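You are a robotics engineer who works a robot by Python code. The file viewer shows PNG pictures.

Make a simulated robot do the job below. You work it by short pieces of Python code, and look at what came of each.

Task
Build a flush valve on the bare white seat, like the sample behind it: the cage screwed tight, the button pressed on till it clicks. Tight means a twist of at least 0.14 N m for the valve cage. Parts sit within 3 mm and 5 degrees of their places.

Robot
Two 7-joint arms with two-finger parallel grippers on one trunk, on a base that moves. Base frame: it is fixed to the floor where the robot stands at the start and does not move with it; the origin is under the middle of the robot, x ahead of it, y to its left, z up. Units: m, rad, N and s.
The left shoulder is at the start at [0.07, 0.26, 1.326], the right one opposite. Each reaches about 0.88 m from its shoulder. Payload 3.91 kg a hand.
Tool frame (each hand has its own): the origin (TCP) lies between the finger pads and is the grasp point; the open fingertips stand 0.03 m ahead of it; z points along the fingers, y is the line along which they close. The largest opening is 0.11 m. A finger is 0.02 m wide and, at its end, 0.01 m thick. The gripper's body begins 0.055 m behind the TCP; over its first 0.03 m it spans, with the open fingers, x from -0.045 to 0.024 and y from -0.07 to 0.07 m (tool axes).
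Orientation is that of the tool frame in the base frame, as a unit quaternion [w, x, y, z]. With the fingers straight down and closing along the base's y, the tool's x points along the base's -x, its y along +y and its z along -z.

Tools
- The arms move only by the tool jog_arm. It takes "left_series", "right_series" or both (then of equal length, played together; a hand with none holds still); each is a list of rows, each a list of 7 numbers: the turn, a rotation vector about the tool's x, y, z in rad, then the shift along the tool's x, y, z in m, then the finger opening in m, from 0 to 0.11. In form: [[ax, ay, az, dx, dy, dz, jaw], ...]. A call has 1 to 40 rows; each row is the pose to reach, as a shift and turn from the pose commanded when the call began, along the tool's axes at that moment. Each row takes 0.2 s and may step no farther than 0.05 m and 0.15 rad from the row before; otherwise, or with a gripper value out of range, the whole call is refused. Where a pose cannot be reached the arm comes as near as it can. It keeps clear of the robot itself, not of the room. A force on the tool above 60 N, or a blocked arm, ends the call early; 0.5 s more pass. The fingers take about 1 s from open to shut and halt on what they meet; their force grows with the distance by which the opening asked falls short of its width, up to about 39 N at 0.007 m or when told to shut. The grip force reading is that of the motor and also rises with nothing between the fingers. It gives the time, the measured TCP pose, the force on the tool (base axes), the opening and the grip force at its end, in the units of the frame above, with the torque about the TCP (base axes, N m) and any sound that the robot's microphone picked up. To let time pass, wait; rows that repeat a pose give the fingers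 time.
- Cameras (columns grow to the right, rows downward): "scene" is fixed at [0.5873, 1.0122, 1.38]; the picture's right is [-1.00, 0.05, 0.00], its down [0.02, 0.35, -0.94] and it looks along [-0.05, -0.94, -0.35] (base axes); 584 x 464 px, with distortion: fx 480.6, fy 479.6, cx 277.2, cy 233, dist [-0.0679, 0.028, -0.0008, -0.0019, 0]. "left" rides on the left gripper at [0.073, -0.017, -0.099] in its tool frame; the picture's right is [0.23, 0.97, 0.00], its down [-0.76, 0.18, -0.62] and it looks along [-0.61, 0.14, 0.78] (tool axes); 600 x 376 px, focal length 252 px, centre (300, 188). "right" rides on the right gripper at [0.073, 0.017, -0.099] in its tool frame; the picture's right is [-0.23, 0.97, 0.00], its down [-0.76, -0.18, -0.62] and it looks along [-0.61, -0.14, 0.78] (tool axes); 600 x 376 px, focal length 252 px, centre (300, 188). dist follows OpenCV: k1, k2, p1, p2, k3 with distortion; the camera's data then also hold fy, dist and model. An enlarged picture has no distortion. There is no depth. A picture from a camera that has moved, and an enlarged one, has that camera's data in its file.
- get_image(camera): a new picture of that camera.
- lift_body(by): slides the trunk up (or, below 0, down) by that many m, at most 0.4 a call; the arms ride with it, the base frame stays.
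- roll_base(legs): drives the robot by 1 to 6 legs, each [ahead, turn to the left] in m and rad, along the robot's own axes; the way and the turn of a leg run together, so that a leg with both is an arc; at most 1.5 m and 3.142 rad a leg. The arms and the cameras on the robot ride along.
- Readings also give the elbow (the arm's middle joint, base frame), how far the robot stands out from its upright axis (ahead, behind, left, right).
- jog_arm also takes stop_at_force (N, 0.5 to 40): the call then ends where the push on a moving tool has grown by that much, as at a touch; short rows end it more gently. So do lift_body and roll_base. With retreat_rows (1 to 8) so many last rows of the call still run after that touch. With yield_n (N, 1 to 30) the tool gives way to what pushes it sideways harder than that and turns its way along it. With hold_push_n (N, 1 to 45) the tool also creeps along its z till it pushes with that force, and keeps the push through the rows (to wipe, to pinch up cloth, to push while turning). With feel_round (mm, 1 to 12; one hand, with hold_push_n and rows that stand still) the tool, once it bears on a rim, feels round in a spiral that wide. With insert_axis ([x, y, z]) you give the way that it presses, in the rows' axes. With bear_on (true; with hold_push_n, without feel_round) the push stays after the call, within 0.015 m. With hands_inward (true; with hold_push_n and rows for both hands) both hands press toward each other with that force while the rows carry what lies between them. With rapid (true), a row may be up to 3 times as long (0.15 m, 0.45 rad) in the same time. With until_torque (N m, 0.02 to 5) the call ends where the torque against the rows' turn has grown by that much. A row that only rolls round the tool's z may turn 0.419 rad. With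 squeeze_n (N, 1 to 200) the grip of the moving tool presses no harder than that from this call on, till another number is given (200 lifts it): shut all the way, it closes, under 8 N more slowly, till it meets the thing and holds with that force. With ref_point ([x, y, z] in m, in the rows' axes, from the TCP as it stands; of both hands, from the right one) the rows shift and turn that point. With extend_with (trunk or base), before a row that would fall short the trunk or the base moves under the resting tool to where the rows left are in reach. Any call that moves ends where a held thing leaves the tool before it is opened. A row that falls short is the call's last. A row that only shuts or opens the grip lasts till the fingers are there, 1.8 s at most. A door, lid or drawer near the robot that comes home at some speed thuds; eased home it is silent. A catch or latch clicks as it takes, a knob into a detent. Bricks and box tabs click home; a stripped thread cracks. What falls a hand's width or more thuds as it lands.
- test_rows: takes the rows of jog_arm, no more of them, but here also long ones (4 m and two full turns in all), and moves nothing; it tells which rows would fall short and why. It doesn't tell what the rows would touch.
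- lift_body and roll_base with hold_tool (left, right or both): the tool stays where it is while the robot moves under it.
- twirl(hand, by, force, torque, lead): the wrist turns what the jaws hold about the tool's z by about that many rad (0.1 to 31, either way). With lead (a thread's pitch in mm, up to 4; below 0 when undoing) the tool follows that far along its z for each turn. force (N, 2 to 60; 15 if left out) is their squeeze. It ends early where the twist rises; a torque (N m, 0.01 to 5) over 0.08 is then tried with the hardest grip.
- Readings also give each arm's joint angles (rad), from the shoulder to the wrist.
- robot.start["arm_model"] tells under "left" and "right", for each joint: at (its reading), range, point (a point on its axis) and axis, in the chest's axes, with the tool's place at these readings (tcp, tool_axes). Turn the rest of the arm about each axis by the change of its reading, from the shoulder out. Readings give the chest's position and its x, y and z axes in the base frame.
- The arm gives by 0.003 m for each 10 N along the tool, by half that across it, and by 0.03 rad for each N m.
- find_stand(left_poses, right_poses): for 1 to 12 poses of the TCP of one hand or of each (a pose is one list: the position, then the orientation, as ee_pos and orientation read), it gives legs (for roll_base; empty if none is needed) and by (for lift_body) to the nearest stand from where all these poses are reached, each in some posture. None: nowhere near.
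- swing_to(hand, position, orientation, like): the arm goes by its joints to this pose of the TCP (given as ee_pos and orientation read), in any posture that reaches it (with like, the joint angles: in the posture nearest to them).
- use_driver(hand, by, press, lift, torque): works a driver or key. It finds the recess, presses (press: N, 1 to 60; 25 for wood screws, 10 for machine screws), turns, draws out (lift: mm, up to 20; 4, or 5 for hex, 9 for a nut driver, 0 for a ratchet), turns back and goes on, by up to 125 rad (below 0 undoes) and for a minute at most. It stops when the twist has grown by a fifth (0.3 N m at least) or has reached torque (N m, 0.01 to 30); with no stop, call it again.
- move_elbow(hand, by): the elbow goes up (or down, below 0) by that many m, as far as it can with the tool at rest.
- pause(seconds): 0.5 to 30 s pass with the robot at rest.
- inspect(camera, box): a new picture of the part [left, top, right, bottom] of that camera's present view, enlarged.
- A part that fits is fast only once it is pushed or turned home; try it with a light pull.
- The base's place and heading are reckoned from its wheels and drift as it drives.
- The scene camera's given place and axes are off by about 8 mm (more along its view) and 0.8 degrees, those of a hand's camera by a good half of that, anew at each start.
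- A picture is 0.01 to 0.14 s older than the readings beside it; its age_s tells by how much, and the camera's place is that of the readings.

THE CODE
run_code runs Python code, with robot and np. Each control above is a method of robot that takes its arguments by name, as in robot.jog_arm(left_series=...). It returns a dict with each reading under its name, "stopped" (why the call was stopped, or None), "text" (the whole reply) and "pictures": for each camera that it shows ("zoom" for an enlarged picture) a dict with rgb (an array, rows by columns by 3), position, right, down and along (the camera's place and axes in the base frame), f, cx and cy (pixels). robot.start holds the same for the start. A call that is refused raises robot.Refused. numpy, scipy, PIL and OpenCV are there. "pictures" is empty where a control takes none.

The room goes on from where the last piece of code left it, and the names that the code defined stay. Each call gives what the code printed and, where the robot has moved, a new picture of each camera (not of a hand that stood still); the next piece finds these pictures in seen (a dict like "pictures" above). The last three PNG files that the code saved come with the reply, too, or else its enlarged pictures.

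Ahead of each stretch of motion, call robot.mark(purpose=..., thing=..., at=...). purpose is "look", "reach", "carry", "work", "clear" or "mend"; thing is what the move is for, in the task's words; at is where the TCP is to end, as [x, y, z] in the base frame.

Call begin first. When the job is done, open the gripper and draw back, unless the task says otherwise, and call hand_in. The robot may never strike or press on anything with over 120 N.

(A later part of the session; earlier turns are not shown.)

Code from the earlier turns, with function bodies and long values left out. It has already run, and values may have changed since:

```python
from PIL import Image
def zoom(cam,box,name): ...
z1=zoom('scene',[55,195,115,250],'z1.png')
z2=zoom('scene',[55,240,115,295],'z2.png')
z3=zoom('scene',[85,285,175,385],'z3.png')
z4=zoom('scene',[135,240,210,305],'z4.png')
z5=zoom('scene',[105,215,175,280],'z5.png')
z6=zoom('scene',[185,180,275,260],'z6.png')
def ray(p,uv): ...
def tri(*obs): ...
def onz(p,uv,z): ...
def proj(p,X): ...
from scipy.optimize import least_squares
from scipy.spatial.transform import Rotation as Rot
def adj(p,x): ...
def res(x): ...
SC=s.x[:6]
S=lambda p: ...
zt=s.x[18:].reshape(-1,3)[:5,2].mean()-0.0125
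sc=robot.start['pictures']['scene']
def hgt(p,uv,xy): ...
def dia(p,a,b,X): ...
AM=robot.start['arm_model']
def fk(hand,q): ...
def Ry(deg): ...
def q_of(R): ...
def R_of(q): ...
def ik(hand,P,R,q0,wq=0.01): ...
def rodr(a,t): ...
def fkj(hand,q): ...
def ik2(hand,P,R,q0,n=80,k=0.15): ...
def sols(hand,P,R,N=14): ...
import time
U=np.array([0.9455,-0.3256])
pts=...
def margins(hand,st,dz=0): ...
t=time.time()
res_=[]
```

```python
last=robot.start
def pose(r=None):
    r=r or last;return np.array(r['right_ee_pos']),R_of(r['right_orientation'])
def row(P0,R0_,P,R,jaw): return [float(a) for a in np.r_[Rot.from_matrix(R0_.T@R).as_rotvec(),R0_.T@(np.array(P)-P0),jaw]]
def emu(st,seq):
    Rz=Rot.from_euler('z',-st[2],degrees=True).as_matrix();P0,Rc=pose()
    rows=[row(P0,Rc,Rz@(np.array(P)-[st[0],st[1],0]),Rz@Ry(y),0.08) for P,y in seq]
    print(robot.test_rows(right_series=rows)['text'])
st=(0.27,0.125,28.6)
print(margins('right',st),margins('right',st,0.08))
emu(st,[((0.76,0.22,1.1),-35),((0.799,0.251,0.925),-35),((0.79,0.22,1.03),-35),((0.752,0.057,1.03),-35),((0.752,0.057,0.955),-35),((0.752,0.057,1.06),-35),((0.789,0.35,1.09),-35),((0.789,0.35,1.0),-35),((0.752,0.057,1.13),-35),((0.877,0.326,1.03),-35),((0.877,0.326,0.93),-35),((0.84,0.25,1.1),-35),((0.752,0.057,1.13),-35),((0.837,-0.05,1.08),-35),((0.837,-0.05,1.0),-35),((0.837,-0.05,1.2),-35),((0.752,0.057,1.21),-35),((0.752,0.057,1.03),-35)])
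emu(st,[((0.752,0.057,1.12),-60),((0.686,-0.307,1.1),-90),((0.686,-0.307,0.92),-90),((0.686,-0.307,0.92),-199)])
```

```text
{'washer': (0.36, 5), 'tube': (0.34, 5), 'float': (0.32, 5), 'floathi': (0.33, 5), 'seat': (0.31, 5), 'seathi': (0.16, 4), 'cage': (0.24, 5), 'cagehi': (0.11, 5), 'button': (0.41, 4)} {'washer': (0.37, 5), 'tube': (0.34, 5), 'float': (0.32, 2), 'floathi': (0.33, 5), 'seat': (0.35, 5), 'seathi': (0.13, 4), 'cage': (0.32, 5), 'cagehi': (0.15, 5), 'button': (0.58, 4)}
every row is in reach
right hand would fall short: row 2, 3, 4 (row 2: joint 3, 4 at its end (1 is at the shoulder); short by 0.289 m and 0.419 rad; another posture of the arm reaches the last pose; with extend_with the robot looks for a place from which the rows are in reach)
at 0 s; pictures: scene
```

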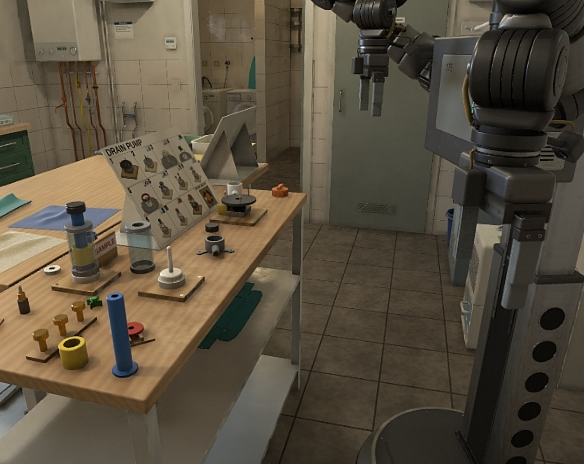

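```python
A=[((0.76,0.22,1.1),-35),((0.799,0.251,0.925),-35),((0.79,0.22,1.03),-35),((0.752,0.057,1.03),-35),((0.752,0.057,0.955),-35),((0.752,0.057,1.06),-35),((0.789,0.35,1.09),-35),((0.789,0.35,1.0),-35),((0.752,0.057,1.13),-35),((0.877,0.326,1.03),-35),((0.877,0.326,0.93),-35),((0.84,0.25,1.1),-35),((0.752,0.057,1.13),-35),((0.837,-0.05,1.08),-35),((0.837,-0.05,1.0),-35),((0.837,-0.05,1.2),-35),((0.752,0.057,1.21),-35),((0.752,0.057,1.03),-35)]
B=[((0.799,0.251,1.0),-35),((0.752,0.057,1.12),-60),((0.73,-0.12,1.1),-80),((0.686,-0.307,1.02),-100),((0.686,-0.307,0.92),-100),((0.686,-0.307,1.02),-100),((0.73,-0.12,1.1),-70),((0.752,0.057,1.13),-35)]
for st in [(0.25,0.10,30),(0.25,0.15,25),(0.25,0.2,20),(0.24,0.17,24),(0.27,0.2,20),(0.27,0.24,15)]:
    print(st);emu(st,A);emu(st,B)
```

```text
(0.25, 0.1, 30)
every row is in reach
right hand would fall short: row 4, 5, 6, 7 (row 4: joint 4, 5 at its end (1 is at the shoulder); short by 0.187 m and 0.314 rad; another posture of the arm reaches the last pose; with extend_with the robot looks for a place from which the rows are in reach)
(0.25, 0.15, 25)
every row is in reach
right hand would fall short: row 4, 5, 6, 7 (row 4: joint 3, 5 at its end (1 is at the shoulder); short by 0.185 m and 0.314 rad; another posture of the arm reaches the last pose; with extend_with the robot looks for a place from which the rows are in reach)
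(0.25, 0.2, 20)
every row is in reach
right hand would fall short: row 4, 5, 6, 7 (row 4: joint 3, 5 at its end (1 is at the shoulder); short by 0.18 m and 0.297 rad; another posture of the arm reaches the last pose; with extend_with the robot looks for a place from which the rows are in reach)
(0.24, 0.17, 24)
every row is in reach
right hand would fall short: row 4, 5, 6, 7 (row 4: joint 3, 5 at its end (1 is at the shoulder); short by 0.192 m and 0.332 rad; another posture of the arm reaches the last pose; with extend_with the robot looks for a place from which the rows are in reach)
(0.27, 0.2, 20)
every row is in reach
right hand would fall short: row 4, 5, 6, 7 (row 4: joint 3, 5 at its end (1 is at the shoulder); short by 0.194 m and 0.332 rad; another posture of the arm reaches the last pose; with extend_with the robot looks for a place from which the rows are in reach)
(0.27, 0.24, 15)
every row is in reach
right hand would fall short: row 4, 5, 6, 7 (row 4: joint 3, 5 at its end (1 is at the shoulder); short by 0.171 m and 0.279 rad; another posture of the arm reaches the last pose; with extend_with the robot looks for a place from which the rows are in reach)
at 0 s; pictures: scene
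```

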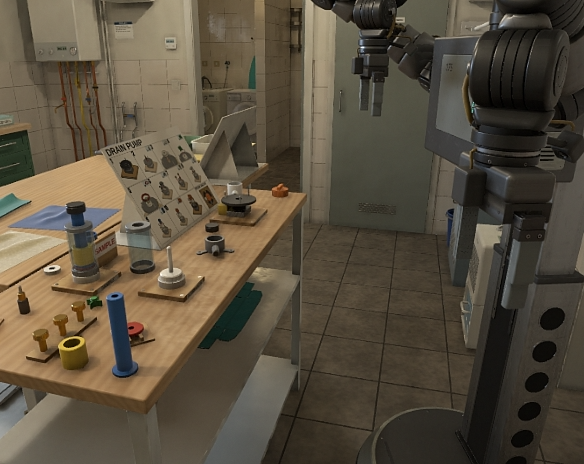

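```python
dn=lambda L,d:[((P[0],P[1],P[2]-d),y) for P,y in L]
for st in [(0.25,0.15,25),(0.25,0.2,20)]:
    print(st,'trunk up');emu(st,dn(B,0.09))
C=[((0.752,0.057,1.13),-35),((0.837,-0.05,1.08),-35),((0.837,-0.05,1.0),-35),((0.837,-0.05,1.2),-35),((0.752,0.057,1.21),-35),((0.752,0.057,1.03),-35),((0.752,0.057,1.03),-170)]+B[1:]
for st in [(0.25,0.15,10),(0.25,0.15,5),(0.25,0.15,0),(0.25,0.15,-5),(0.26,0.14,0)]:
    print(st);emu(st,C);emu(st,dn(C,0.08))
```

```text
(0.25, 0.15, 25) trunk up
every row is in reach
(0.25, 0.2, 20) trunk up
every row is in reach
(0.25, 0.15, 10)
right hand would fall short: row 7, 8 (row 7: joint 3, 7 at its end (1 is at the shoulder); short by 0.002 m and 3.211 rad; another posture of the arm reaches the last pose; with extend_with the robot looks for a place from which the rows are in reach)
right hand would fall short: row 7, 8, 9, 10, 11, 12, 13, 14 (row 7: joint 3, 7 at its end (1 is at the shoulder); short by 0.001 m and 3.264 rad; another posture of the arm reaches the last pose; with extend_with the robot looks for a place from which the rows are in reach)
(0.25, 0.15, 5)
every row is in reach
every row is in reach
(0.25, 0.15, 0)
every row is in reach
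every row is in reach
(0.25, 0.15, -5)
every row is in reach
every row is in reach
(0.26, 0.14, 0)
every row is in reach
every row is in reach
at 0 s; pictures: scene
```

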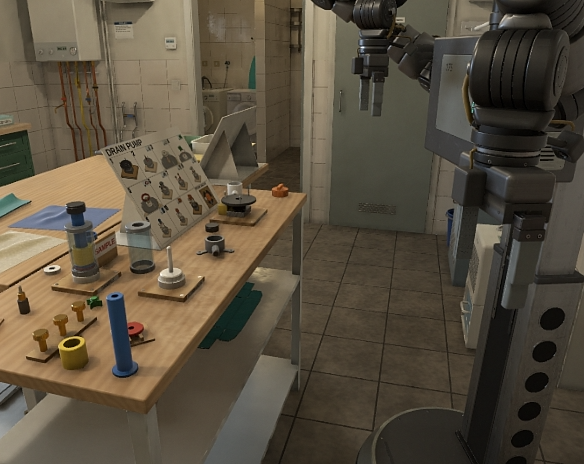

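```python
robot.mark(purpose='reach',thing='red seal washer',at=[0.572,0.165,1.269])
last=robot.roll_base(legs=[[0.06,0.72],[0.24,-0.30]])
print(last['text'])
```

```text
clock: 4.4
left_ee_pos: [0.3551, 0.7881, 1.1711]
left_orientation: [0.0, -0.191, 0.982, 0.0]
left_ft_force: [-1.1, -1.5, 0.6]
left_torque: [0.02, 0.0, -0.01]
left_opening: 0.1099
left_finger_force: 0.0
left_joint angles: [2.52, 0.267, 2.114, 2.108, 0.442, 0.442, 2.34]
left_elbow: [0.3874, 0.6111, 1.6077]
right_ee_pos: [0.5812, 0.15, 1.2693]
right_orientation: [0.0, -0.192, 0.981, 0.001]
right_ft_force: [-0.2, 0.2, -0.1]
right_torque: [0.01, -0.02, 0.03]
right_opening: 0.1102
right_finger_force: 0.1
right_joint angles: [2.194, 0.335, -1.332, 2.478, -1.306, 0.691, -2.4]
right_elbow: [0.7388, -0.047, 1.5466]
trunk travel left (down, up): [-0.836, 0.104]
robot x, y, heading: [0.2665, 0.1408, 0.382]
stands out: [0.446, 0.284, 0.633, 0.433]
chest position: [0.2639, 0.1455, 1.3269]
chest axes: [[0.9266, 0.376, 0.0011], [-0.376, 0.9266, -0.0002], [-0.0011, -0.0003, 1.0]]
at 4 s; pictures: scene, right, left
```

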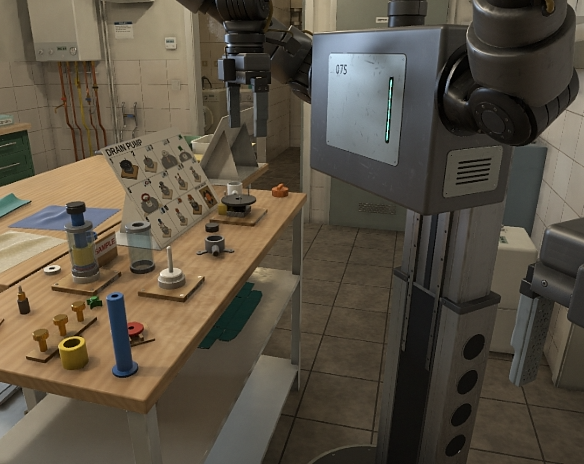

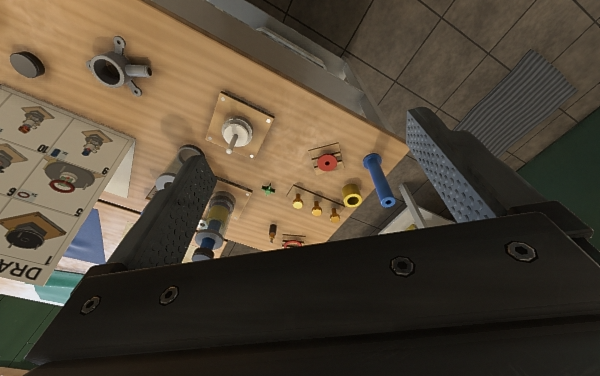

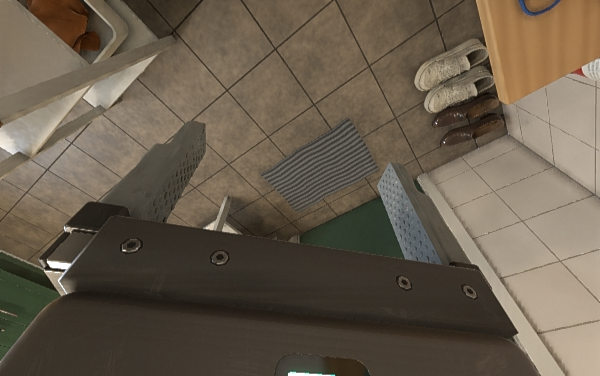

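```python
views=[]
def zoom(cam,box,name=None):
    r=robot.inspect(camera=cam,box=[int(round(b)) for b in box]);p=r['pictures']['zoom'];p['cam']=cam;p['tcp']=pose();p['stop']=len(views)-1
    if name: Image.fromarray(p['rgb']).save(name)
    return p
def snap():
    r=robot.get_image(camera='right');p=r['pictures']['right'];p['cam']='right';p['tcp']=pose();p['stop']=len(views);views.append(p);return p
def zat(X,w=100,name=None,cam='right'):
    p=views[-1] if cam=='right' else S(sc)
    H,W=p['rgb'].shape[:2];u,v=proj(p,X);h=w*H/W
    l=np.clip(u-w/2,0,W-w);t=np.clip(v-h/2,0,H-h);return zoom(cam,[l,t,l+w,t+h],name)
v=snap()
print(robot.get_image(camera='right').keys())
a1=zoom('right',[180,85,300,162],'a1.png')
a2=zoom('right',[300,135,415,212],'a2.png')
a3=zoom('right',[240,170,360,250],'a3.png')
a4=zoom('right',[0,20,160,120])
a5=zoom('right',[140,135,280,260])
```

```text
dict_keys(['stopped', 'text', 'taken', 'pictures'])
at 4 s; pictures: a1.png, a2.png, a3.png
```

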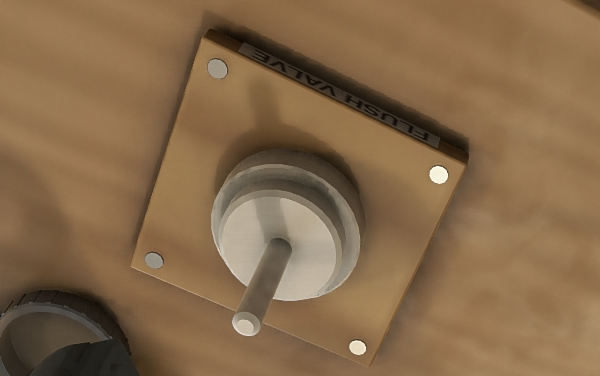

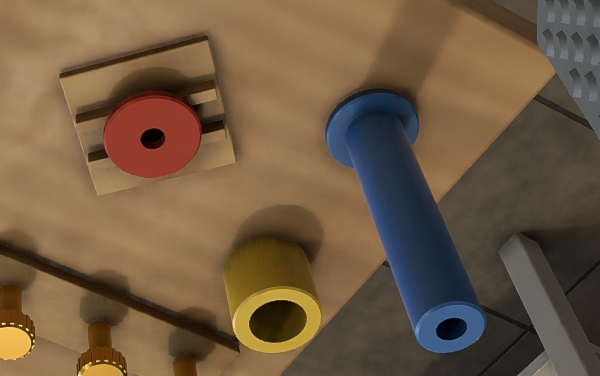

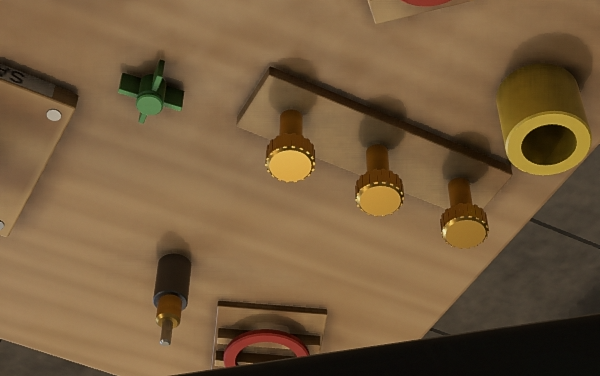

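```python
for nm,p,uv,h in [('s1',a1,(438.5,174.5),.0125),('s2',a1,(217.5,68.5),.0125),('s3',a1,(357.5,347.5),.0125),('s4',a1,(153.5,260),.0125),('pin',a1,(245.5,326),.099),('washer',a2,(152.7,138.5),.019),('tube',a2,(451,329),.139),('float',a2,(277.5,321),.04),('thumb',a3,(464,233),.04)]:
    print(nm,onz(p,uv,zt+h))
from scipy.spatial.transform import Slerp
from scipy.ndimage import gaussian_filter1d
JAW=0.11
def path(wps,R1=None,jaw=None,step=0.035,blend=0.02,nmin=3,jawspan=(0,1),rotspan=(0,1)):
    P0,Rc=pose();W=np.array([P0]+[np.array(w,float) for w in wps])
    s=np.r_[0,np.cumsum(np.linalg.norm(np.diff(W,axis=0),axis=1))];L=max(s[-1],1e-6)
    ss=np.linspace(0,L,400);X=np.stack([np.interp(ss,s,W[:,k]) for k in range(3)],1)
    if len(wps)>1:
        E=np.r_[2*X[0]-X[:0:-1],X,2*X[-1]-X[-2::-1]];X=gaussian_filter1d(E,min(90,blend/L*400),axis=0)[399:799]
    R1=Rc if R1 is None else R1;rv=Rot.from_matrix(Rc.T@R1).as_rotvec()
    n=max(nmin,int(np.ceil(1.5*L/step)),int(np.ceil(1.5*np.linalg.norm(rv)/0.13/(rotspan[1]-rotspan[0]))))
    jaw=JAW if jaw is None else jaw;rows=[]
    for i in range(1,n+1):
        t=i/n;u=3*t*t-2*t**3;P=[np.interp(u,np.linspace(0,1,400),X[:,k]) for k in range(3)]
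        fr=lambda sp:np.clip((u-sp[0])/(sp[1]-sp[0]),0,1)
        rows.append(row(P0,Rc,P,Rc@Rot.from_rotvec(rv*fr(rotspan)).as_matrix(),JAW+(jaw-JAW)*fr(jawspan)))
    return rows
def show(r):
    P,R=pose(r);print('t',r['clock'],'P',P,'z',R[:,2],'yaw %.1f'%np.degrees(np.arctan2(-R[1,0],-R[0,0])),'F',r['right_ft_force'],'T',r['right_torque'],'open',r['right_opening'],'grip',r['right_finger_force'],'q',r['right_joint angles'],'stopped',r['stopped'])
    for l in r['text'].split('\n'):
        if not l.startswith(('clock','left_','right_','trunk tr','robot x','stands','chest')):print('  >',l)
def jog(rows,**kw):
    global last,JAW
    last=robot.jog_arm(right_series=rows,**kw);JAW=rows[-1][6];show(last);return last
tgt=[0.765,0.235,1.085]
robot.mark(purpose='reach',thing='red seal washer',at=tgt)
rows=path([tgt],Ry(-35),0.07);print(len(rows),robot.test_rows(right_series=rows)['text'])
jog(rows);print(last['right_orientation'],last['right_ee_pos'])
v=snap();print(v['position'],v['along'])
```

```text
s1 [0.7221 0.1097 0.8985]
s2 [0.6925 0.0228 0.8985]
s3 [0.809  0.0805 0.8985]
s4 [ 0.7792 -0.0065  0.8985]
pin [0.7512 0.051  0.985 ]
washer [0.7974 0.2457 0.905 ]
tube [0.7886 0.3481 1.025 ]
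float [0.877  0.3237 0.926 ]
thumb [0.945  0.2971 0.926 ]
12 every row is in reach
t 7.1 P [0.7652 0.2339 1.0846] z [ 0.0006  0.0019 -1.    ] yaw -35.3 F [0.6, 0.1, 0.6] T [-0.03, -0.02, 0.02] open 0.07 grip 0.1 q [1.857, 0.246, -1.93, 1.82, -1.225, 0.199, -2.155] stopped None
  > right joints allow a turn about the tool's z of: [5.061, -0.873]
[0.0, 0.303, 0.953, 0.001] [0.7652, 0.2339, 1.0846]
[0.7166 0.2906 1.183 ] [ 0.4149 -0.4657 -0.7816]
at 7 s; pictures: scene, right
```

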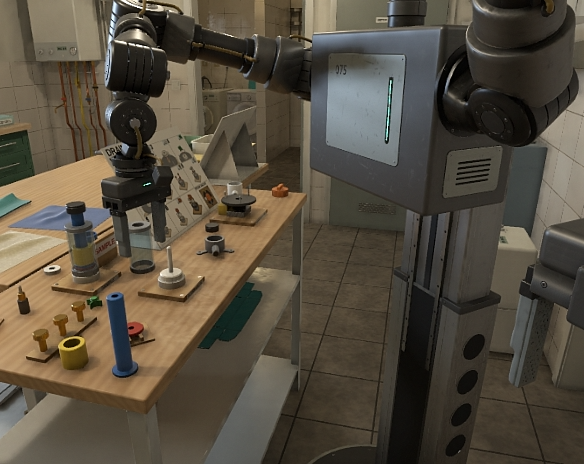

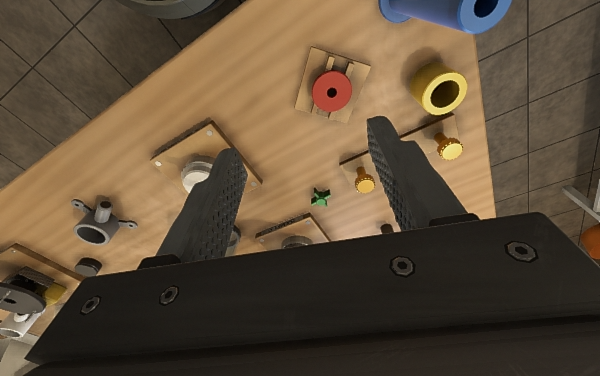

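```python
b1=zoom('right',[270,45,400,127])
b2=zoom('right',[385,50,505,170])
b3=zoom('right',[370,0,520,60])
b4=zoom('right',[140,115,270,197])
b5=zoom('right',[30,185,170,285])
b6=zoom('right',[290,110,440,215])
def sheet(ps,name,cols=2):
    ims=[p['rgb'] if isinstance(p,dict) else p for p in ps];H=max(i.shape[0] for i in ims);W=max(i.shape[1] for i in ims)
    out=np.zeros((H*((len(ims)+cols-1)//cols),W*cols,3),np.uint8)
    for k,i in enumerate(ims): out[k//cols*H:k//cols*H+i.shape[0],k%cols*W:k%cols*W+i.shape[1]]=i
    Image.fromarray(out).save(name)
sheet([b1,b2,b3,b4,b5,b6],'b.png')
b7=zoom('scene',[90,160,190,270],'b7.png')
```

```text
at 7 s; pictures: b.png, b7.png
```

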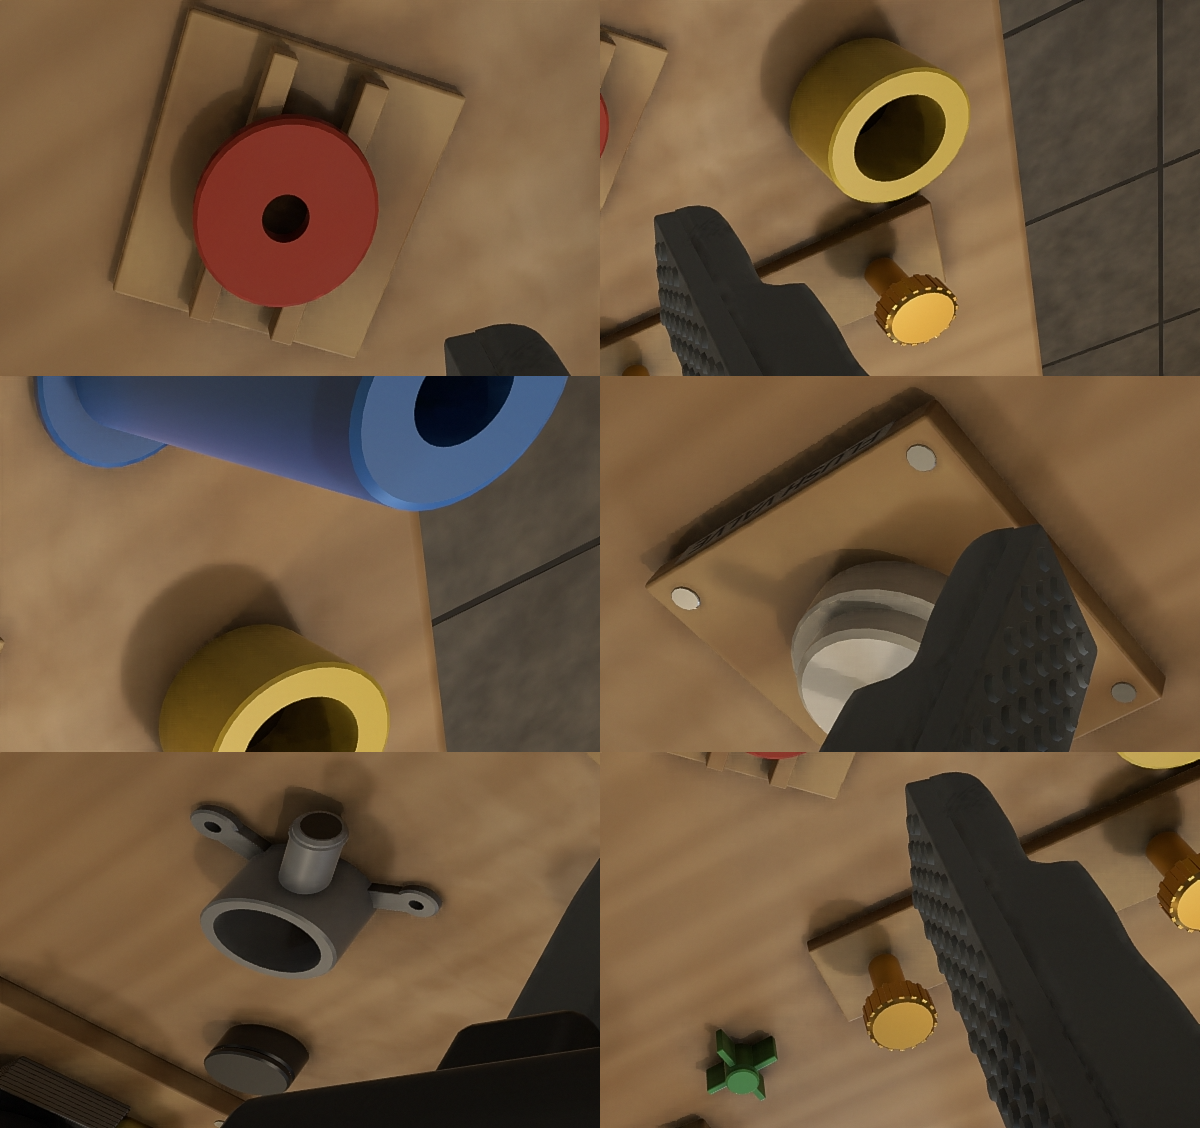

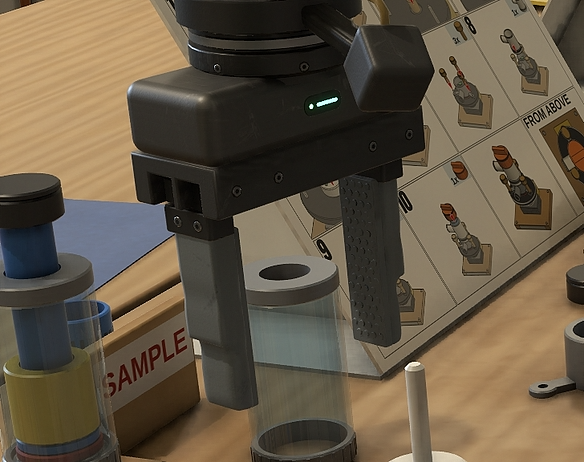

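```python
import cv2
from scipy.ndimage import map_coordinates, gaussian_filter
def circ(C,r,th,R=np.eye(3)): return np.array(C)+r*(np.cos(th)[:,None]*R[:,0]+np.sin(th)[:,None]*R[:,1])
def edges(p,uv,z,r,win=5,arc=None,n=90):
    # edge points of a level circle whose centre shows near uv; arc = range of picture angles (deg, 0 right, 90 down)
    im=gaussian_filter(p['rgb'].astype(float),(0.7,0.7,0));C=onz(p,uv,z);th=np.linspace(0,2*np.pi,n,endpoint=False);H,W=im.shape[:2]
    for w in (win,max(2,win/2),1.6):
        E=proj(p,circ(C,r,th));T=proj(p,circ(C,r,th+1e-3))-E;N=np.stack([T[:,1],-T[:,0]],1);N/=np.linalg.norm(N,axis=1)[:,None]
        ok=(E[:,0]>2)&(E[:,0]<W-3)&(E[:,1]>2)&(E[:,1]<H-3)
        if arc is not None:
            d=E-proj(p,C);a=np.degrees(np.arctan2(d[:,1],d[:,0]));ok&=((a-arc[0])%360)<(arc[1]-arc[0])
        E=E[ok];N=N[ok];ts=np.arange(-w,w+0.01,0.1);Q=E[:,None]+ts[None,:,None]*N[:,None]
        g=0
        for c in range(3):
            A=Q+0.6*N[:,None];B=Q-0.6*N[:,None]
            g=g+(map_coordinates(im[...,c],[A[...,1],A[...,0]],order=3,mode='nearest')-map_coordinates(im[...,c],[B[...,1],B[...,0]],order=3,mode='nearest'))**2
        k=g.argmax(1);Pp=Q[np.arange(len(Q)),k];X=np.array([onz(p,q,z) for q in Pp]);px=np.linalg.norm(C-p['position'])/p['f']
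        s=least_squares(lambda x:(np.linalg.norm(X[:,:2]-x[:2],axis=1)-x[2])/px,[C[0],C[1],r],loss='cauchy',f_scale=0.6,x_scale=1e-3)
        C=np.array([s.x[0],s.x[1],z]);r=s.x[2]
    good=np.abs(s.fun)<1.2
    return Pp[good],C,r,good.mean()
OBS=[];FE={}
def add(name,p,uv,z,r,**kw):
    Pp,C,rr,fr=edges(p,uv,z,r,**kw)
    OBS[:]=[o for o in OBS if not(o[0]==name and o[1] is p)];OBS.append((name,p,Pp))
    if name not in FE: FE[name]=np.r_[C,rr]
    print(name,p.get('cam'),C,'r %.4f inl %.2f'%(rr,fr))
for p in (z1,z2,z3,z4,z5,z6): p['cam']='scene'
zp=zt+.0125
add('s1',a1,(438.5,174.5),zp,.0035);add('s2',a1,(217.5,68.5),zp,.0035);add('s3',a1,(357.5,347.5),zp,.0035);add('s4',a1,(153.5,260),zp,.0035)
add('pin',a1,(245.5,326),zt+.099,.0028,win=3)
add('washer0',a2,(152.7,138.5),zt+.019,.0055);add('tube0',a2,(451,329),zt+.139,.0055);add('float0',a2,(277.5,321),zt+.04,.0135)
add('washer0',b1,(286,218),zt+.019,.0055);add('float0',b2,(299,138),zt+.04,.0135);add('tube0',b3,(464,22),zt+.139,.0055,win=8)
add('s1',b4,(321,81),zp,.0035);add('s2',b4,(86,222),zp,.0035);add('s3',b4,(523,316),zp,.0035)
add('th1',a3,(464,233),zt+.04,.009,win=3);add('th1',b2,(321,318),zt+.04,.009,win=3)
add('th3',a3,(290,166),zt+.04,.009,win=3);add('th3',b6,(302,274),zt+.04,.009,win=3)
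add('s1',z4,(358,390),zp,.0035,win=3);add('s2',z4,(484,260),zp,.0035,win=3);add('s3',z4,(82,352),zp,.0035,win=3);add('pin',z4,(268,48),zt+.099,.0028,win=2)
add('washer0',z3,(298,197),zt+.019,.0055,win=3);add('tube0',z3,(225,51),zt+.139,.0055,win=3);add('float0',z3,(27,268),zt+.04,.0135)
HC=np.zeros(6);PC={}
def fix(p,hc=None,sc_=None,pc=None):
    hc=HC if hc is None else hc;sc_=SC if sc_ is None else sc_;pc=PC if pc is None else pc
    if p.get('cam','scene')=='scene': return adj(p,sc_)
    R=p['tcp'][1];return adj(p,np.r_[R@hc[:3],R@hc[3:]]+pc.get(p['stop'],np.zeros(6)))
def rays(p,Pp): return p['along']+np.outer((Pp[:,0]-p['cx'])/p['f'],p['right'])+np.outer((Pp[:,1]-p['cy'])/p['f'],p['down'])
EXTRA=[]
def BA(verbose=True):
    global HC,SC,PC
    names=sorted({o[0] for o in OBS});stops=sorted({o[1]['stop'] for o in OBS if o[1]['cam']=='right'});ns=len(stops)
    x0=np.r_[HC,SC,np.concatenate([PC.get(k,np.zeros(6)) for k in stops]),np.concatenate([FE[n] for n in names])]
    def un(x): return x[:6],x[6:12],dict(zip(stops,x[12:12+6*ns].reshape(-1,6))),dict(zip(names,x[12+6*ns:].reshape(-1,4)))
    def f(x,rep=False):
        hc,s_,pc,fe=un(x);r=[hc[:3]/0.003,hc[3:]/0.006,s_[:3]/0.01,s_[3:]/0.015]
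        for k in stops:r+=[pc[k][:3]/0.0003,pc[k][3:]/0.001]
        for n,p,Pp in OBS:
            q=fix(p,hc,s_,pc);D=rays(q,Pp[::3]);c=fe[n];t=(c[2]-q['position'][2])/D[:,2];X=q['position']+D*t[:,None]
            e=np.linalg.norm(X[:,:2]-c[:2],axis=1)-c[3];e=e-0.7*e.mean()
            if rep and e.std()>0.00025:print('  off',n,p['cam'],p.get('stop'),round(e.std()*1e3,2))
            r.append(e/(t.mean()/q['f']*0.5+0.00003)/np.sqrt(len(e)/2))
        for n in names:r.append([(fe[n][2]-FE[n][2])/0.05])
        zs=np.array([fe[k][2] for k in('s1','s2','s3','s4')]);r.append((zs-zs.mean())/0.0001)
        r.append((np.mean([fe[k][:2] for k in('s1','s2','s3','s4')],0)-fe['pin'][:2])/0.0002)
        for g in EXTRA:r.append(g(hc,s_,pc,fe))
        return np.concatenate(r)
    s=least_squares(f,x0,x_scale=1e-3,loss='soft_l1',f_scale=2,max_nfev=25);f(s.x,True)
    HC,SC,PC,fe=un(s.x);FE.update(fe);sd=np.sqrt(np.diag(np.linalg.pinv(s.jac.T@s.jac)));a,b,c,d=un(sd)
    print('cost',round(s.cost,1),'HC',HC,'+-',a,'\nSC',SC)
    for n in names:
        if verbose is True or n in verbose:print(n,FE[n],d[n][:3])
BA()
f1=zoom('right',[170,135,270,235]);f2=zoom('right',[350,105,450,205]);sheet([f1,f2],'f.png')
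```

```text
s1 right [0.7221 0.1096 0.8985] r 0.0037 inl 1.00
s2 right [0.6926 0.0225 0.8985] r 0.0036 inl 1.00
s3 right [0.8089 0.0804 0.8985] r 0.0037 inl 1.00
s4 right [ 0.7793 -0.0065  0.8985] r 0.0036 inl 1.00
pin right [0.7518 0.0505 0.985 ] r 0.0034 inl 0.86
washer0 right [0.7974 0.2456 0.905 ] r 0.0055 inl 1.00
tube0 right [0.7884 0.348  1.025 ] r 0.0057 inl 1.00
float0 right [0.8771 0.3237 0.926 ] r 0.0137 inl 1.00
washer0 right [0.8019 0.2468 0.905 ] r 0.0056 inl 1.00
float0 right [0.8817 0.3246 0.926 ] r 0.0138 inl 1.00
tube0 right [0.7915 0.3484 1.025 ] r 0.0058 inl 1.00
s1 right [0.7266 0.1119 0.8985] r 0.0037 inl 1.00
s2 right [0.6973 0.0257 0.8985] r 0.0037 inl 1.00
s3 right [0.8134 0.0824 0.8985] r 0.0037 inl 1.00
th1 right [0.9459 0.298  0.926 ] r 0.0110 inl 0.88
th1 right [0.9499 0.2968 0.926 ] r 0.0109 inl 0.92
th3 right [0.9113 0.1978 0.926 ] r 0.0107 inl 0.91
th3 right [0.915  0.1962 0.926 ] r 0.0108 inl 0.93
s1 scene [0.7452 0.0842 0.8985] r 0.0039 inl 0.94
s2 scene [ 0.7161 -0.0063  0.8985] r 0.0039 inl 0.91
s3 scene [0.8341 0.055  0.8985] r 0.0041 inl 0.98
pin scene [0.7763 0.0196 0.985 ] r 0.0032 inl 0.97
washer0 scene [0.8202 0.2254 0.905 ] r 0.0056 inl 0.92
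tube0 scene [0.8097 0.3266 1.025 ] r 0.0058 inl 1.00
float0 scene [0.9    0.3061 0.926 ] r 0.0141 inl 1.00
  off pin right 0 0.26
  off th1 right 0 0.3
cost 9.8 HC [-0.0012 -0.0001  0.0001  0.0068 -0.0025  0.0009] +- [0.0014 0.0013 0.0028 0.0016 0.0017 0.0047] 
SC [-0.0113  0.012   0.0009  0.0083 -0.0026 -0.0073]
float0 [0.8833 0.3222 0.9236 0.0139] [0.0016 0.0015 0.0031]
pin [0.7561 0.0479 0.9841 0.0032] [0.0008 0.0007 0.003 ]
s1 [0.7271 0.1068 0.8962 0.0038] [0.0008 0.0008 0.0031]
s2 [0.6973 0.019  0.8962 0.0038] [0.0008 0.0008 0.0031]
s3 [0.8149 0.077  0.8962 0.0039] [0.0009 0.0008 0.0031]
s4 [ 0.7851 -0.0106  0.8962  0.0037] [0.0009 0.0008 0.0031]
th1 [0.9458 0.294  0.9307 0.0108] [0.002  0.0016 0.0033]
th3 [0.9127 0.1948 0.9298 0.0107] [0.0014 0.0013 0.0031]
tube0 [0.7922 0.3465 1.0243 0.0058] [0.0016 0.0015 0.003 ]
washer0 [0.8031 0.2436 0.9025 0.0056] [0.0013 0.0012 0.0031]
at 7 s; pictures: f.png
```

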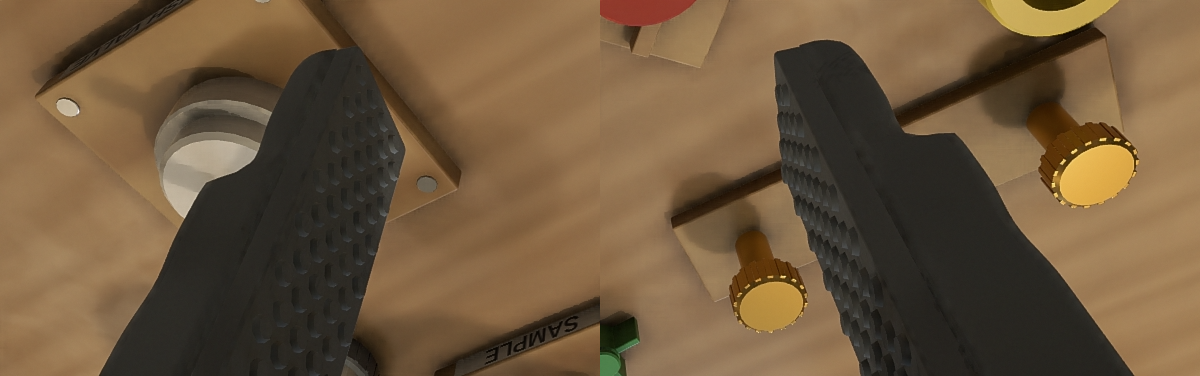

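```python
def tool_ray(p,uv,q=None):
    o,d=ray(q or fix(p),uv);P,R=p['tcp'];return R.T@(o-P),R.T@d
def on_tool(p,uv,ax,val):
    o,d=tool_ray(p,uv);return o+d*(val-o[ax])/d[ax]
for p,uv,y in [(f1,(357,46),-.035),(f1,(405,152),-.035),(f2,(175,53),.035),(f2,(181,163),.035)]:
    print(on_tool(p,uv,1,y),on_tool(p,uv,2,.03))
f3=zoom('scene',[112,230,172,266],'f3.png')
f4=zoom('right',[70,275,190,330]);f5=zoom('right',[380,230,545,290]);sheet([f4,f5],'f.png')
```

```text
[ 0.0097 -0.035   0.0279] [ 0.0087 -0.0359  0.03  ]
[-0.0109 -0.035   0.0281] [-0.0121 -0.0358  0.03  ]
[0.0224 0.035  0.0024] [0.009  0.0396 0.03  ]
[0.0073 0.035  0.0036] [-0.0092  0.0393  0.03  ]
at 7 s; pictures: f3.png, f.png
```

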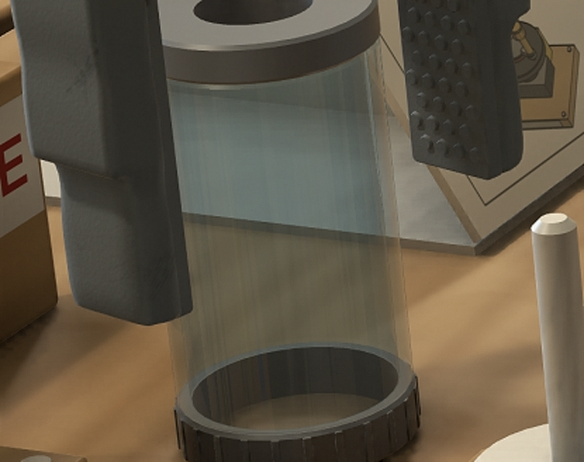

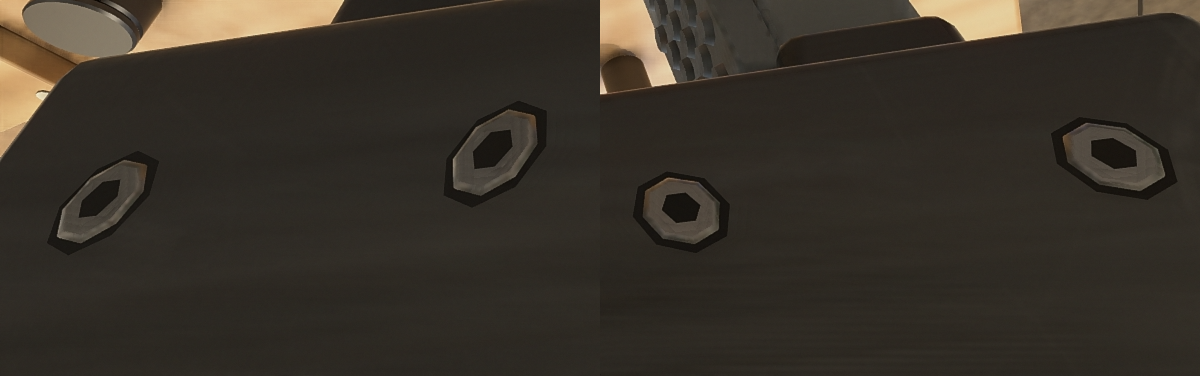

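```python
G=[(f4,(99,200),'b',-2),(f4,(492,150),'b',-1),(f5,(81,207.5),'b',1),(f5,(514,153),'b',2),
(b7,(409,133),'b',-2),(b7,(373,146),'b',-1),(b7,(278,178),'b',1),(b7,(237,191),'b',2),
(f1,(357,46),'t',(1,-1)),(f1,(405,152),'t',(-1,-1)),(f2,(175,53),'t',(1,1)),
(f3,(191,313),'t',(1,1)),(f3,(487,179),'t',(1,-1)),(f3,(413,160),'t',(-1,-1))]
GP=np.array([0.02,0.026,0.048,-0.06,0.01,0.0375,0.03])
def gres(hc,s_,pc,g):
    r=[]
    for p,uv,k,i in G:
        X=np.array([g[0],np.sign(i)*g[abs(i)],g[3]]) if k=='b' else np.array([i[0]*g[4],i[1]*g[5],g[6]])
        P,R=p['tcp'];d=pc.get(p['stop'],np.zeros(6))
        q=fix(p,hc,s_,{});W=P+R@X+(d[:3] if p['cam']=='scene' else 0)
        r+=list((proj(q,W)-uv)/(1.0 if k=='b' else 2.5))
    return np.array(r+[(g[6]-0.03)/0.0007])
def gex(hc,s_,pc,fe):
    r=gres(hc,s_,pc,GP);return r-GJ@(GJi@r)
for it in range(2):
    s=least_squares(lambda g:gres(HC,SC,PC,g),GP,x_scale=1e-3);GP=s.x;GJ=s.jac;GJi=np.linalg.pinv(GJ)
    EXTRA[:]=[gex];BA(verbose=True if it else [])
s=least_squares(lambda g:gres(HC,SC,PC,g),GP,x_scale=1e-3);GP=s.x;print(GP,s.fun.round(1))
def over(p,circs,name=None,R=np.eye(3)):
    im=p['rgb'].copy();q=fix(p)
    for C,r in circs:
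        for u,v in proj(q,circ(C,r,np.linspace(0,6.283,70),R)): cv2.circle(im,(int(round(u)),int(round(v))),0,(0,255,0),-1)
    if name:Image.fromarray(im).save(name)
    return im
w1=zoom('scene',[110,310,165,355]);w=FE['washer0'][:3]
sheet([over(w1,[(w-[0,0,.001],.022),(w-[0,0,.005],.022)]),over(b1,[(w-[0,0,.001],.022),(w-[0,0,.005],.022)])],'o.png')
```

```text
off pin right 0 0.36
  off th1 right 0 0.26
cost 19.1 HC [-0.0028 -0.0023  0.0041  0.0051 -0.0002  0.0058] +- [0.0004 0.0002 0.0008 0.0007 0.0015 0.0012] 
SC [-0.0069  0.0065 -0.0031  0.0095 -0.0021 -0.012 ]
  off pin right 0 0.35
  off th1 right 0 0.26
cost 19.3 HC [-0.003  -0.0024  0.0047  0.0055 -0.0003  0.0059] +- [0.0005 0.0002 0.0009 0.0008 0.0015 0.0013] 
SC [-0.0068  0.0057 -0.0034  0.0096 -0.0019 -0.0118]
float0 [0.8829 0.3186 0.9204 0.0138] [0.0007 0.0007 0.001 ]
pin [0.7552 0.0464 0.9804 0.0032] [0.0005 0.0005 0.0009]
s1 [0.7265 0.1051 0.893  0.0037] [0.0005 0.0005 0.001 ]
s2 [0.6965 0.0179 0.893  0.0037] [0.0005 0.0006 0.001 ]
s3 [0.8137 0.0752 0.8929 0.0038] [0.0006 0.0005 0.001 ]
s4 [ 0.7836 -0.0119  0.8929  0.0037] [0.0006 0.0006 0.001 ]
th1 [0.9454 0.2903 0.9267 0.0107] [0.0014 0.0007 0.0017]
th3 [0.9116 0.1917 0.9262 0.0106] [0.0009 0.0006 0.0012]
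tube0 [0.7925 0.3431 1.0207 0.0057] [0.0005 0.0006 0.0009]
washer0 [0.8027 0.2409 0.8993 0.0056] [0.0005 0.0005 0.001 ]
[ 0.0239  0.0253  0.0461 -0.0649  0.0098  0.0362  0.0298] [-0.7 -0.2  0.5  0.1  0.5  0.1 -0.5  0.1  0.2  1.3 -0.   0.2  0.3 -0.6
 -0.6  0.1  0.2  0.2 -0.1 -0.4 -0.2  0.  -0.2 -0.3  0.8  0.4 -0.2 -0.2
 -0.3]
at 7 s; pictures: o.png
```

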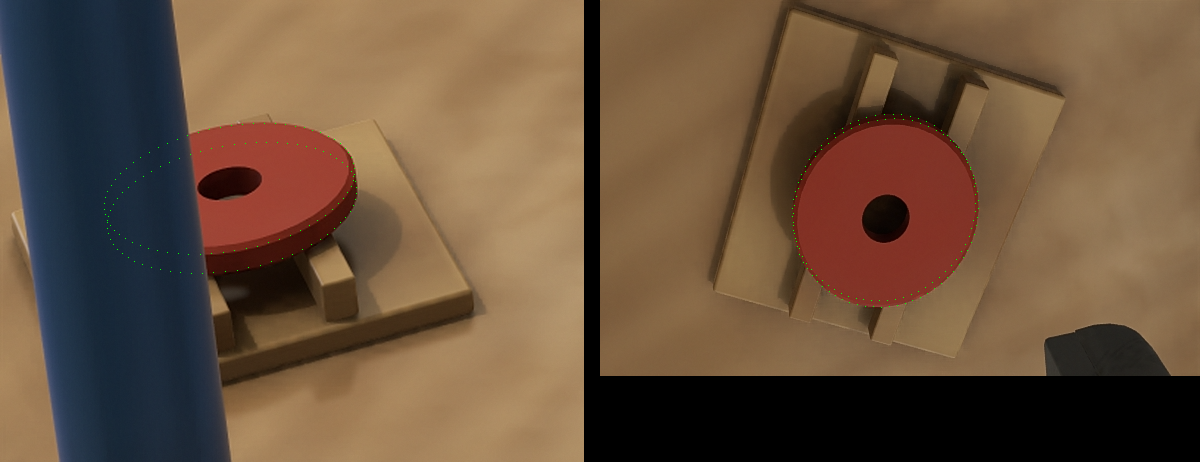

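```python
zt=0.8805
w=FE['washer0'][:3];Rg=Ry(-36)
for uv in [(297,57),(274,52),(388,87),(364,81),(190,314),(210,320),(272,337),(293,343)]: print((Rg.T@(onz(fix(b1),uv,0.8933)-w))[:2],end=' ')
tgt=[w[0],w[1],0.9215]
robot.mark(purpose='reach',thing='red seal washer',at=tgt)
rows=path([[w[0],w[1],1.01],tgt],Rg,0.062,step=0.025,blend=0.025);print(len(rows))
jog(rows)
v=snap()
c1=zoom('right',[215,110,395,240],'c1.png');c2=zoom('scene',[105,300,175,360],'c2.png')
```

```text
[0.0326 0.0078] [0.0348 0.003 ] [0.022  0.0271] [0.0245 0.022 ] [-0.0206 -0.0269] [-0.0233 -0.0222] [-0.0313 -0.0074] [-0.0341 -0.0023] 11
t 9.6 P [0.8032 0.2417 0.9205] z [-0.0031 -0.0032 -1.    ] yaw -35.9 F [0.3, 0.0, 0.6] T [-0.01, -0.01, 0.01] open 0.0612 grip 0.0 q [1.564, 0.162, -2.11, 1.466, -1.035, 0.052, -2.384] stopped None
  > right joints allow a turn about the tool's z of: [5.585, -0.873]
at 10 s; pictures: scene, right, c1.png, c2.png
```

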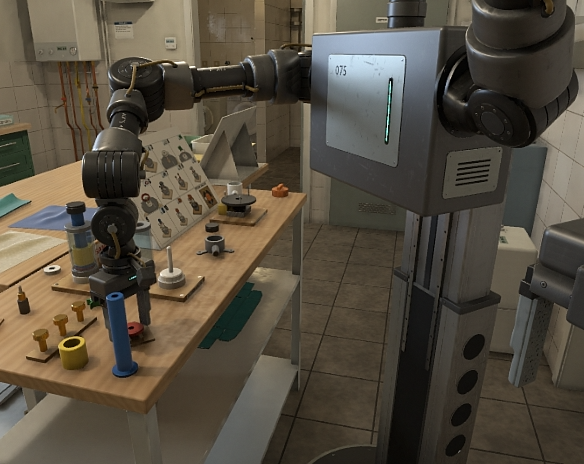

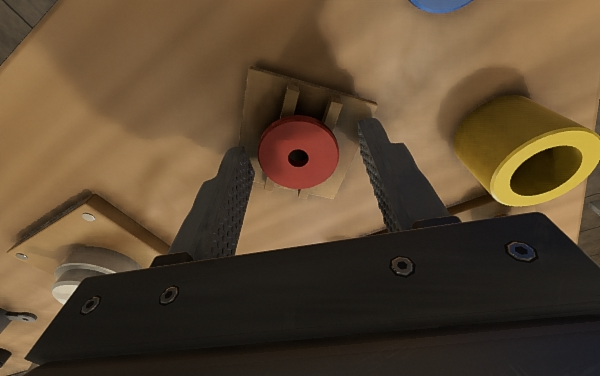

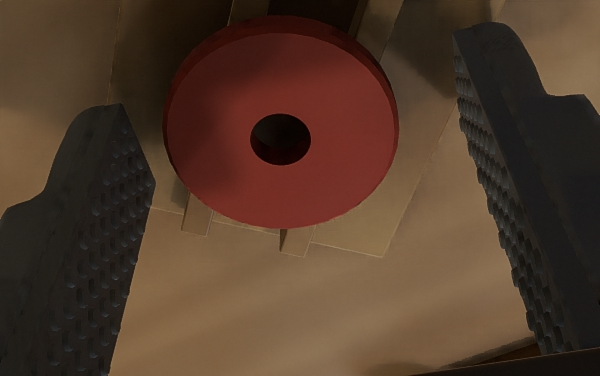

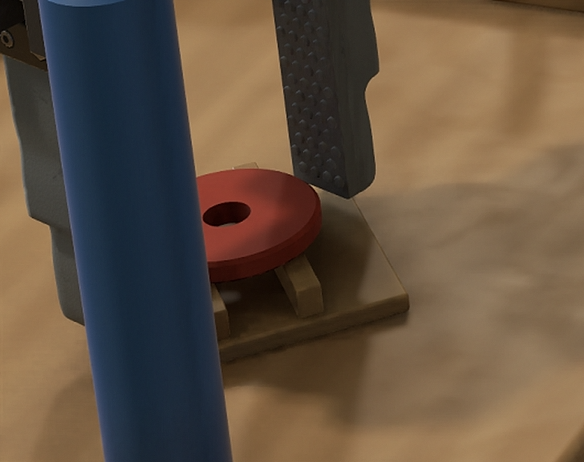

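```python
def auto(name,w=100,win=6,cam='right',**kw):
    c=FE[name];p=zat(c[:3],w,cam=cam);uv=proj(fix(p),c[:3]);add(name,p,uv,c[2],c[3],win=win,**kw);return p
OBS[:]=[o for o in OBS if not(o[0]=='pin' and o[1] is a1)]
ps=[auto('washer0'),auto('float0',140),auto('s1'),auto('s2')]
BA()
P,R=pose();print('washer in tool',R.T@(FE['washer0'][:3]-P))
sheet(ps,'o.png')
```

```text
washer0 right [0.8039 0.2434 0.8993] r 0.0059 inl 1.00
float0 right [0.8896 0.3251 0.9204] r 0.0143 inl 0.82
s1 right [0.7251 0.1033 0.893 ] r 0.0038 inl 0.99
s2 right [0.6951 0.0151 0.893 ] r 0.0038 inl 0.98
  off th1 right 0 0.26
cost 21.5 HC [-0.0033 -0.0025  0.0051  0.0054 -0.0001  0.0059] +- [0.0004 0.0002 0.0008 0.0007 0.0014 0.0012] 
SC [-0.0053  0.0025 -0.0034  0.011  -0.0015 -0.0129]
float0 [0.8822 0.3183 0.921  0.0134] [0.0005 0.0005 0.0008]
pin [0.7547 0.0471 0.9803 0.003 ] [0.0004 0.0004 0.0009]
s1 [0.7262 0.1054 0.8933 0.0037] [0.0004 0.0004 0.0009]
s2 [0.6963 0.0186 0.8931 0.0037] [0.0004 0.0004 0.0009]
s3 [0.8132 0.0756 0.8931 0.0038] [0.0004 0.0004 0.0009]
s4 [ 0.7832 -0.0113  0.8932  0.0036] [0.0005 0.0005 0.0009]
th1 [0.9444 0.2902 0.9273 0.0107] [0.0012 0.0005 0.0015]
th3 [0.9109 0.1919 0.9265 0.0106] [0.0007 0.0005 0.0011]
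tube0 [0.7922 0.3428 1.021  0.0057] [0.0004 0.0004 0.0008]
washer0 [0.8024 0.241  0.8998 0.0056] [0.0003 0.0004 0.0008]
washer in tool [ 0.0003 -0.0009  0.0207]
at 10 s; pictures: o.png
```

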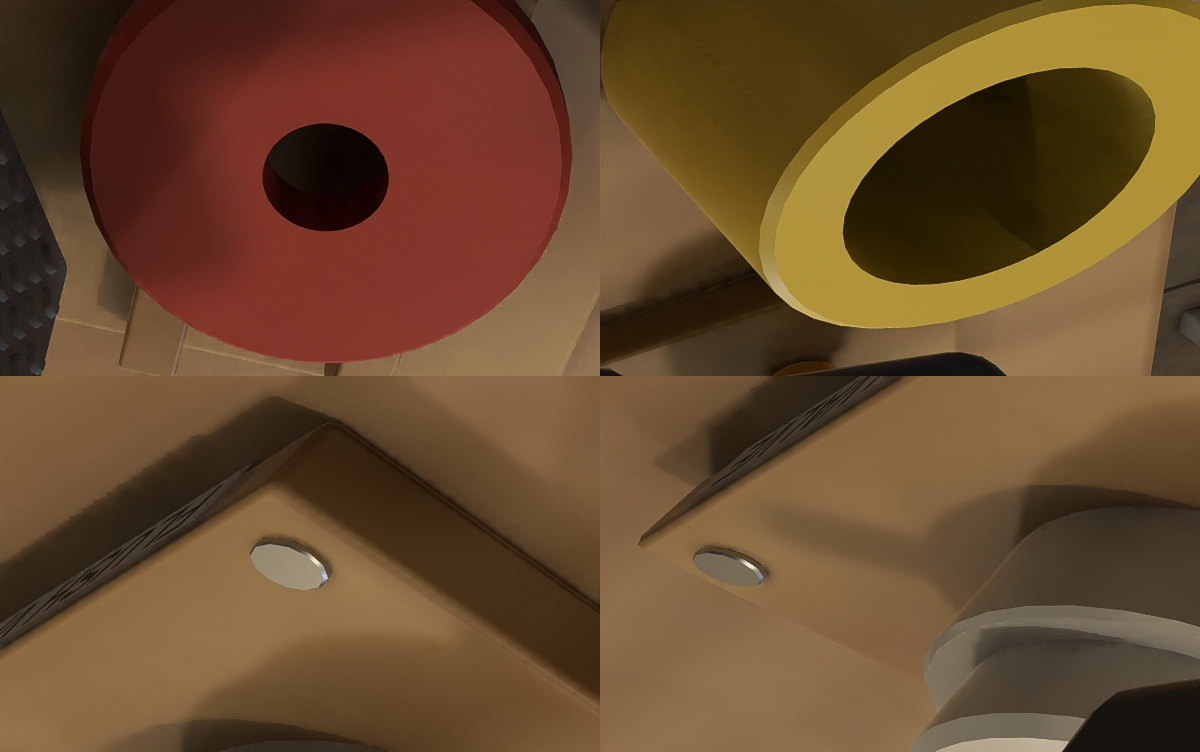

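```python
w=FE['washer0'][:3];tgt=[w[0],w[1],0.9222]
robot.mark(purpose='reach',thing='red seal washer',at=tgt)
P,R=pose()
jog([row(P,R,tgt,Ry(-42),0.052),row(P,R,tgt,Ry(-42),0.0),row(P,R,tgt,Ry(-42),0.0)],squeeze_n=15)
v=snap()
c1=zoom('right',[215,100,395,215],'c1.png');c2=zoom('scene',[105,300,175,360],'c2.png')
```

```text
t 11.0 P [0.8014 0.2429 0.9238] z [ 0.  0. -1.] yaw -41.9 F [0.5, -0.7, 0.6] T [-0.01, -0.01, 0.03] open 0.0429 grip 14.0 q [1.559, 0.175, -2.086, 1.485, -1.054, 0.028, -2.272] stopped None
  > right joints allow a turn about the tool's z of: [5.411, -0.873]
at 11 s; pictures: scene, right, c1.png, c2.png
```

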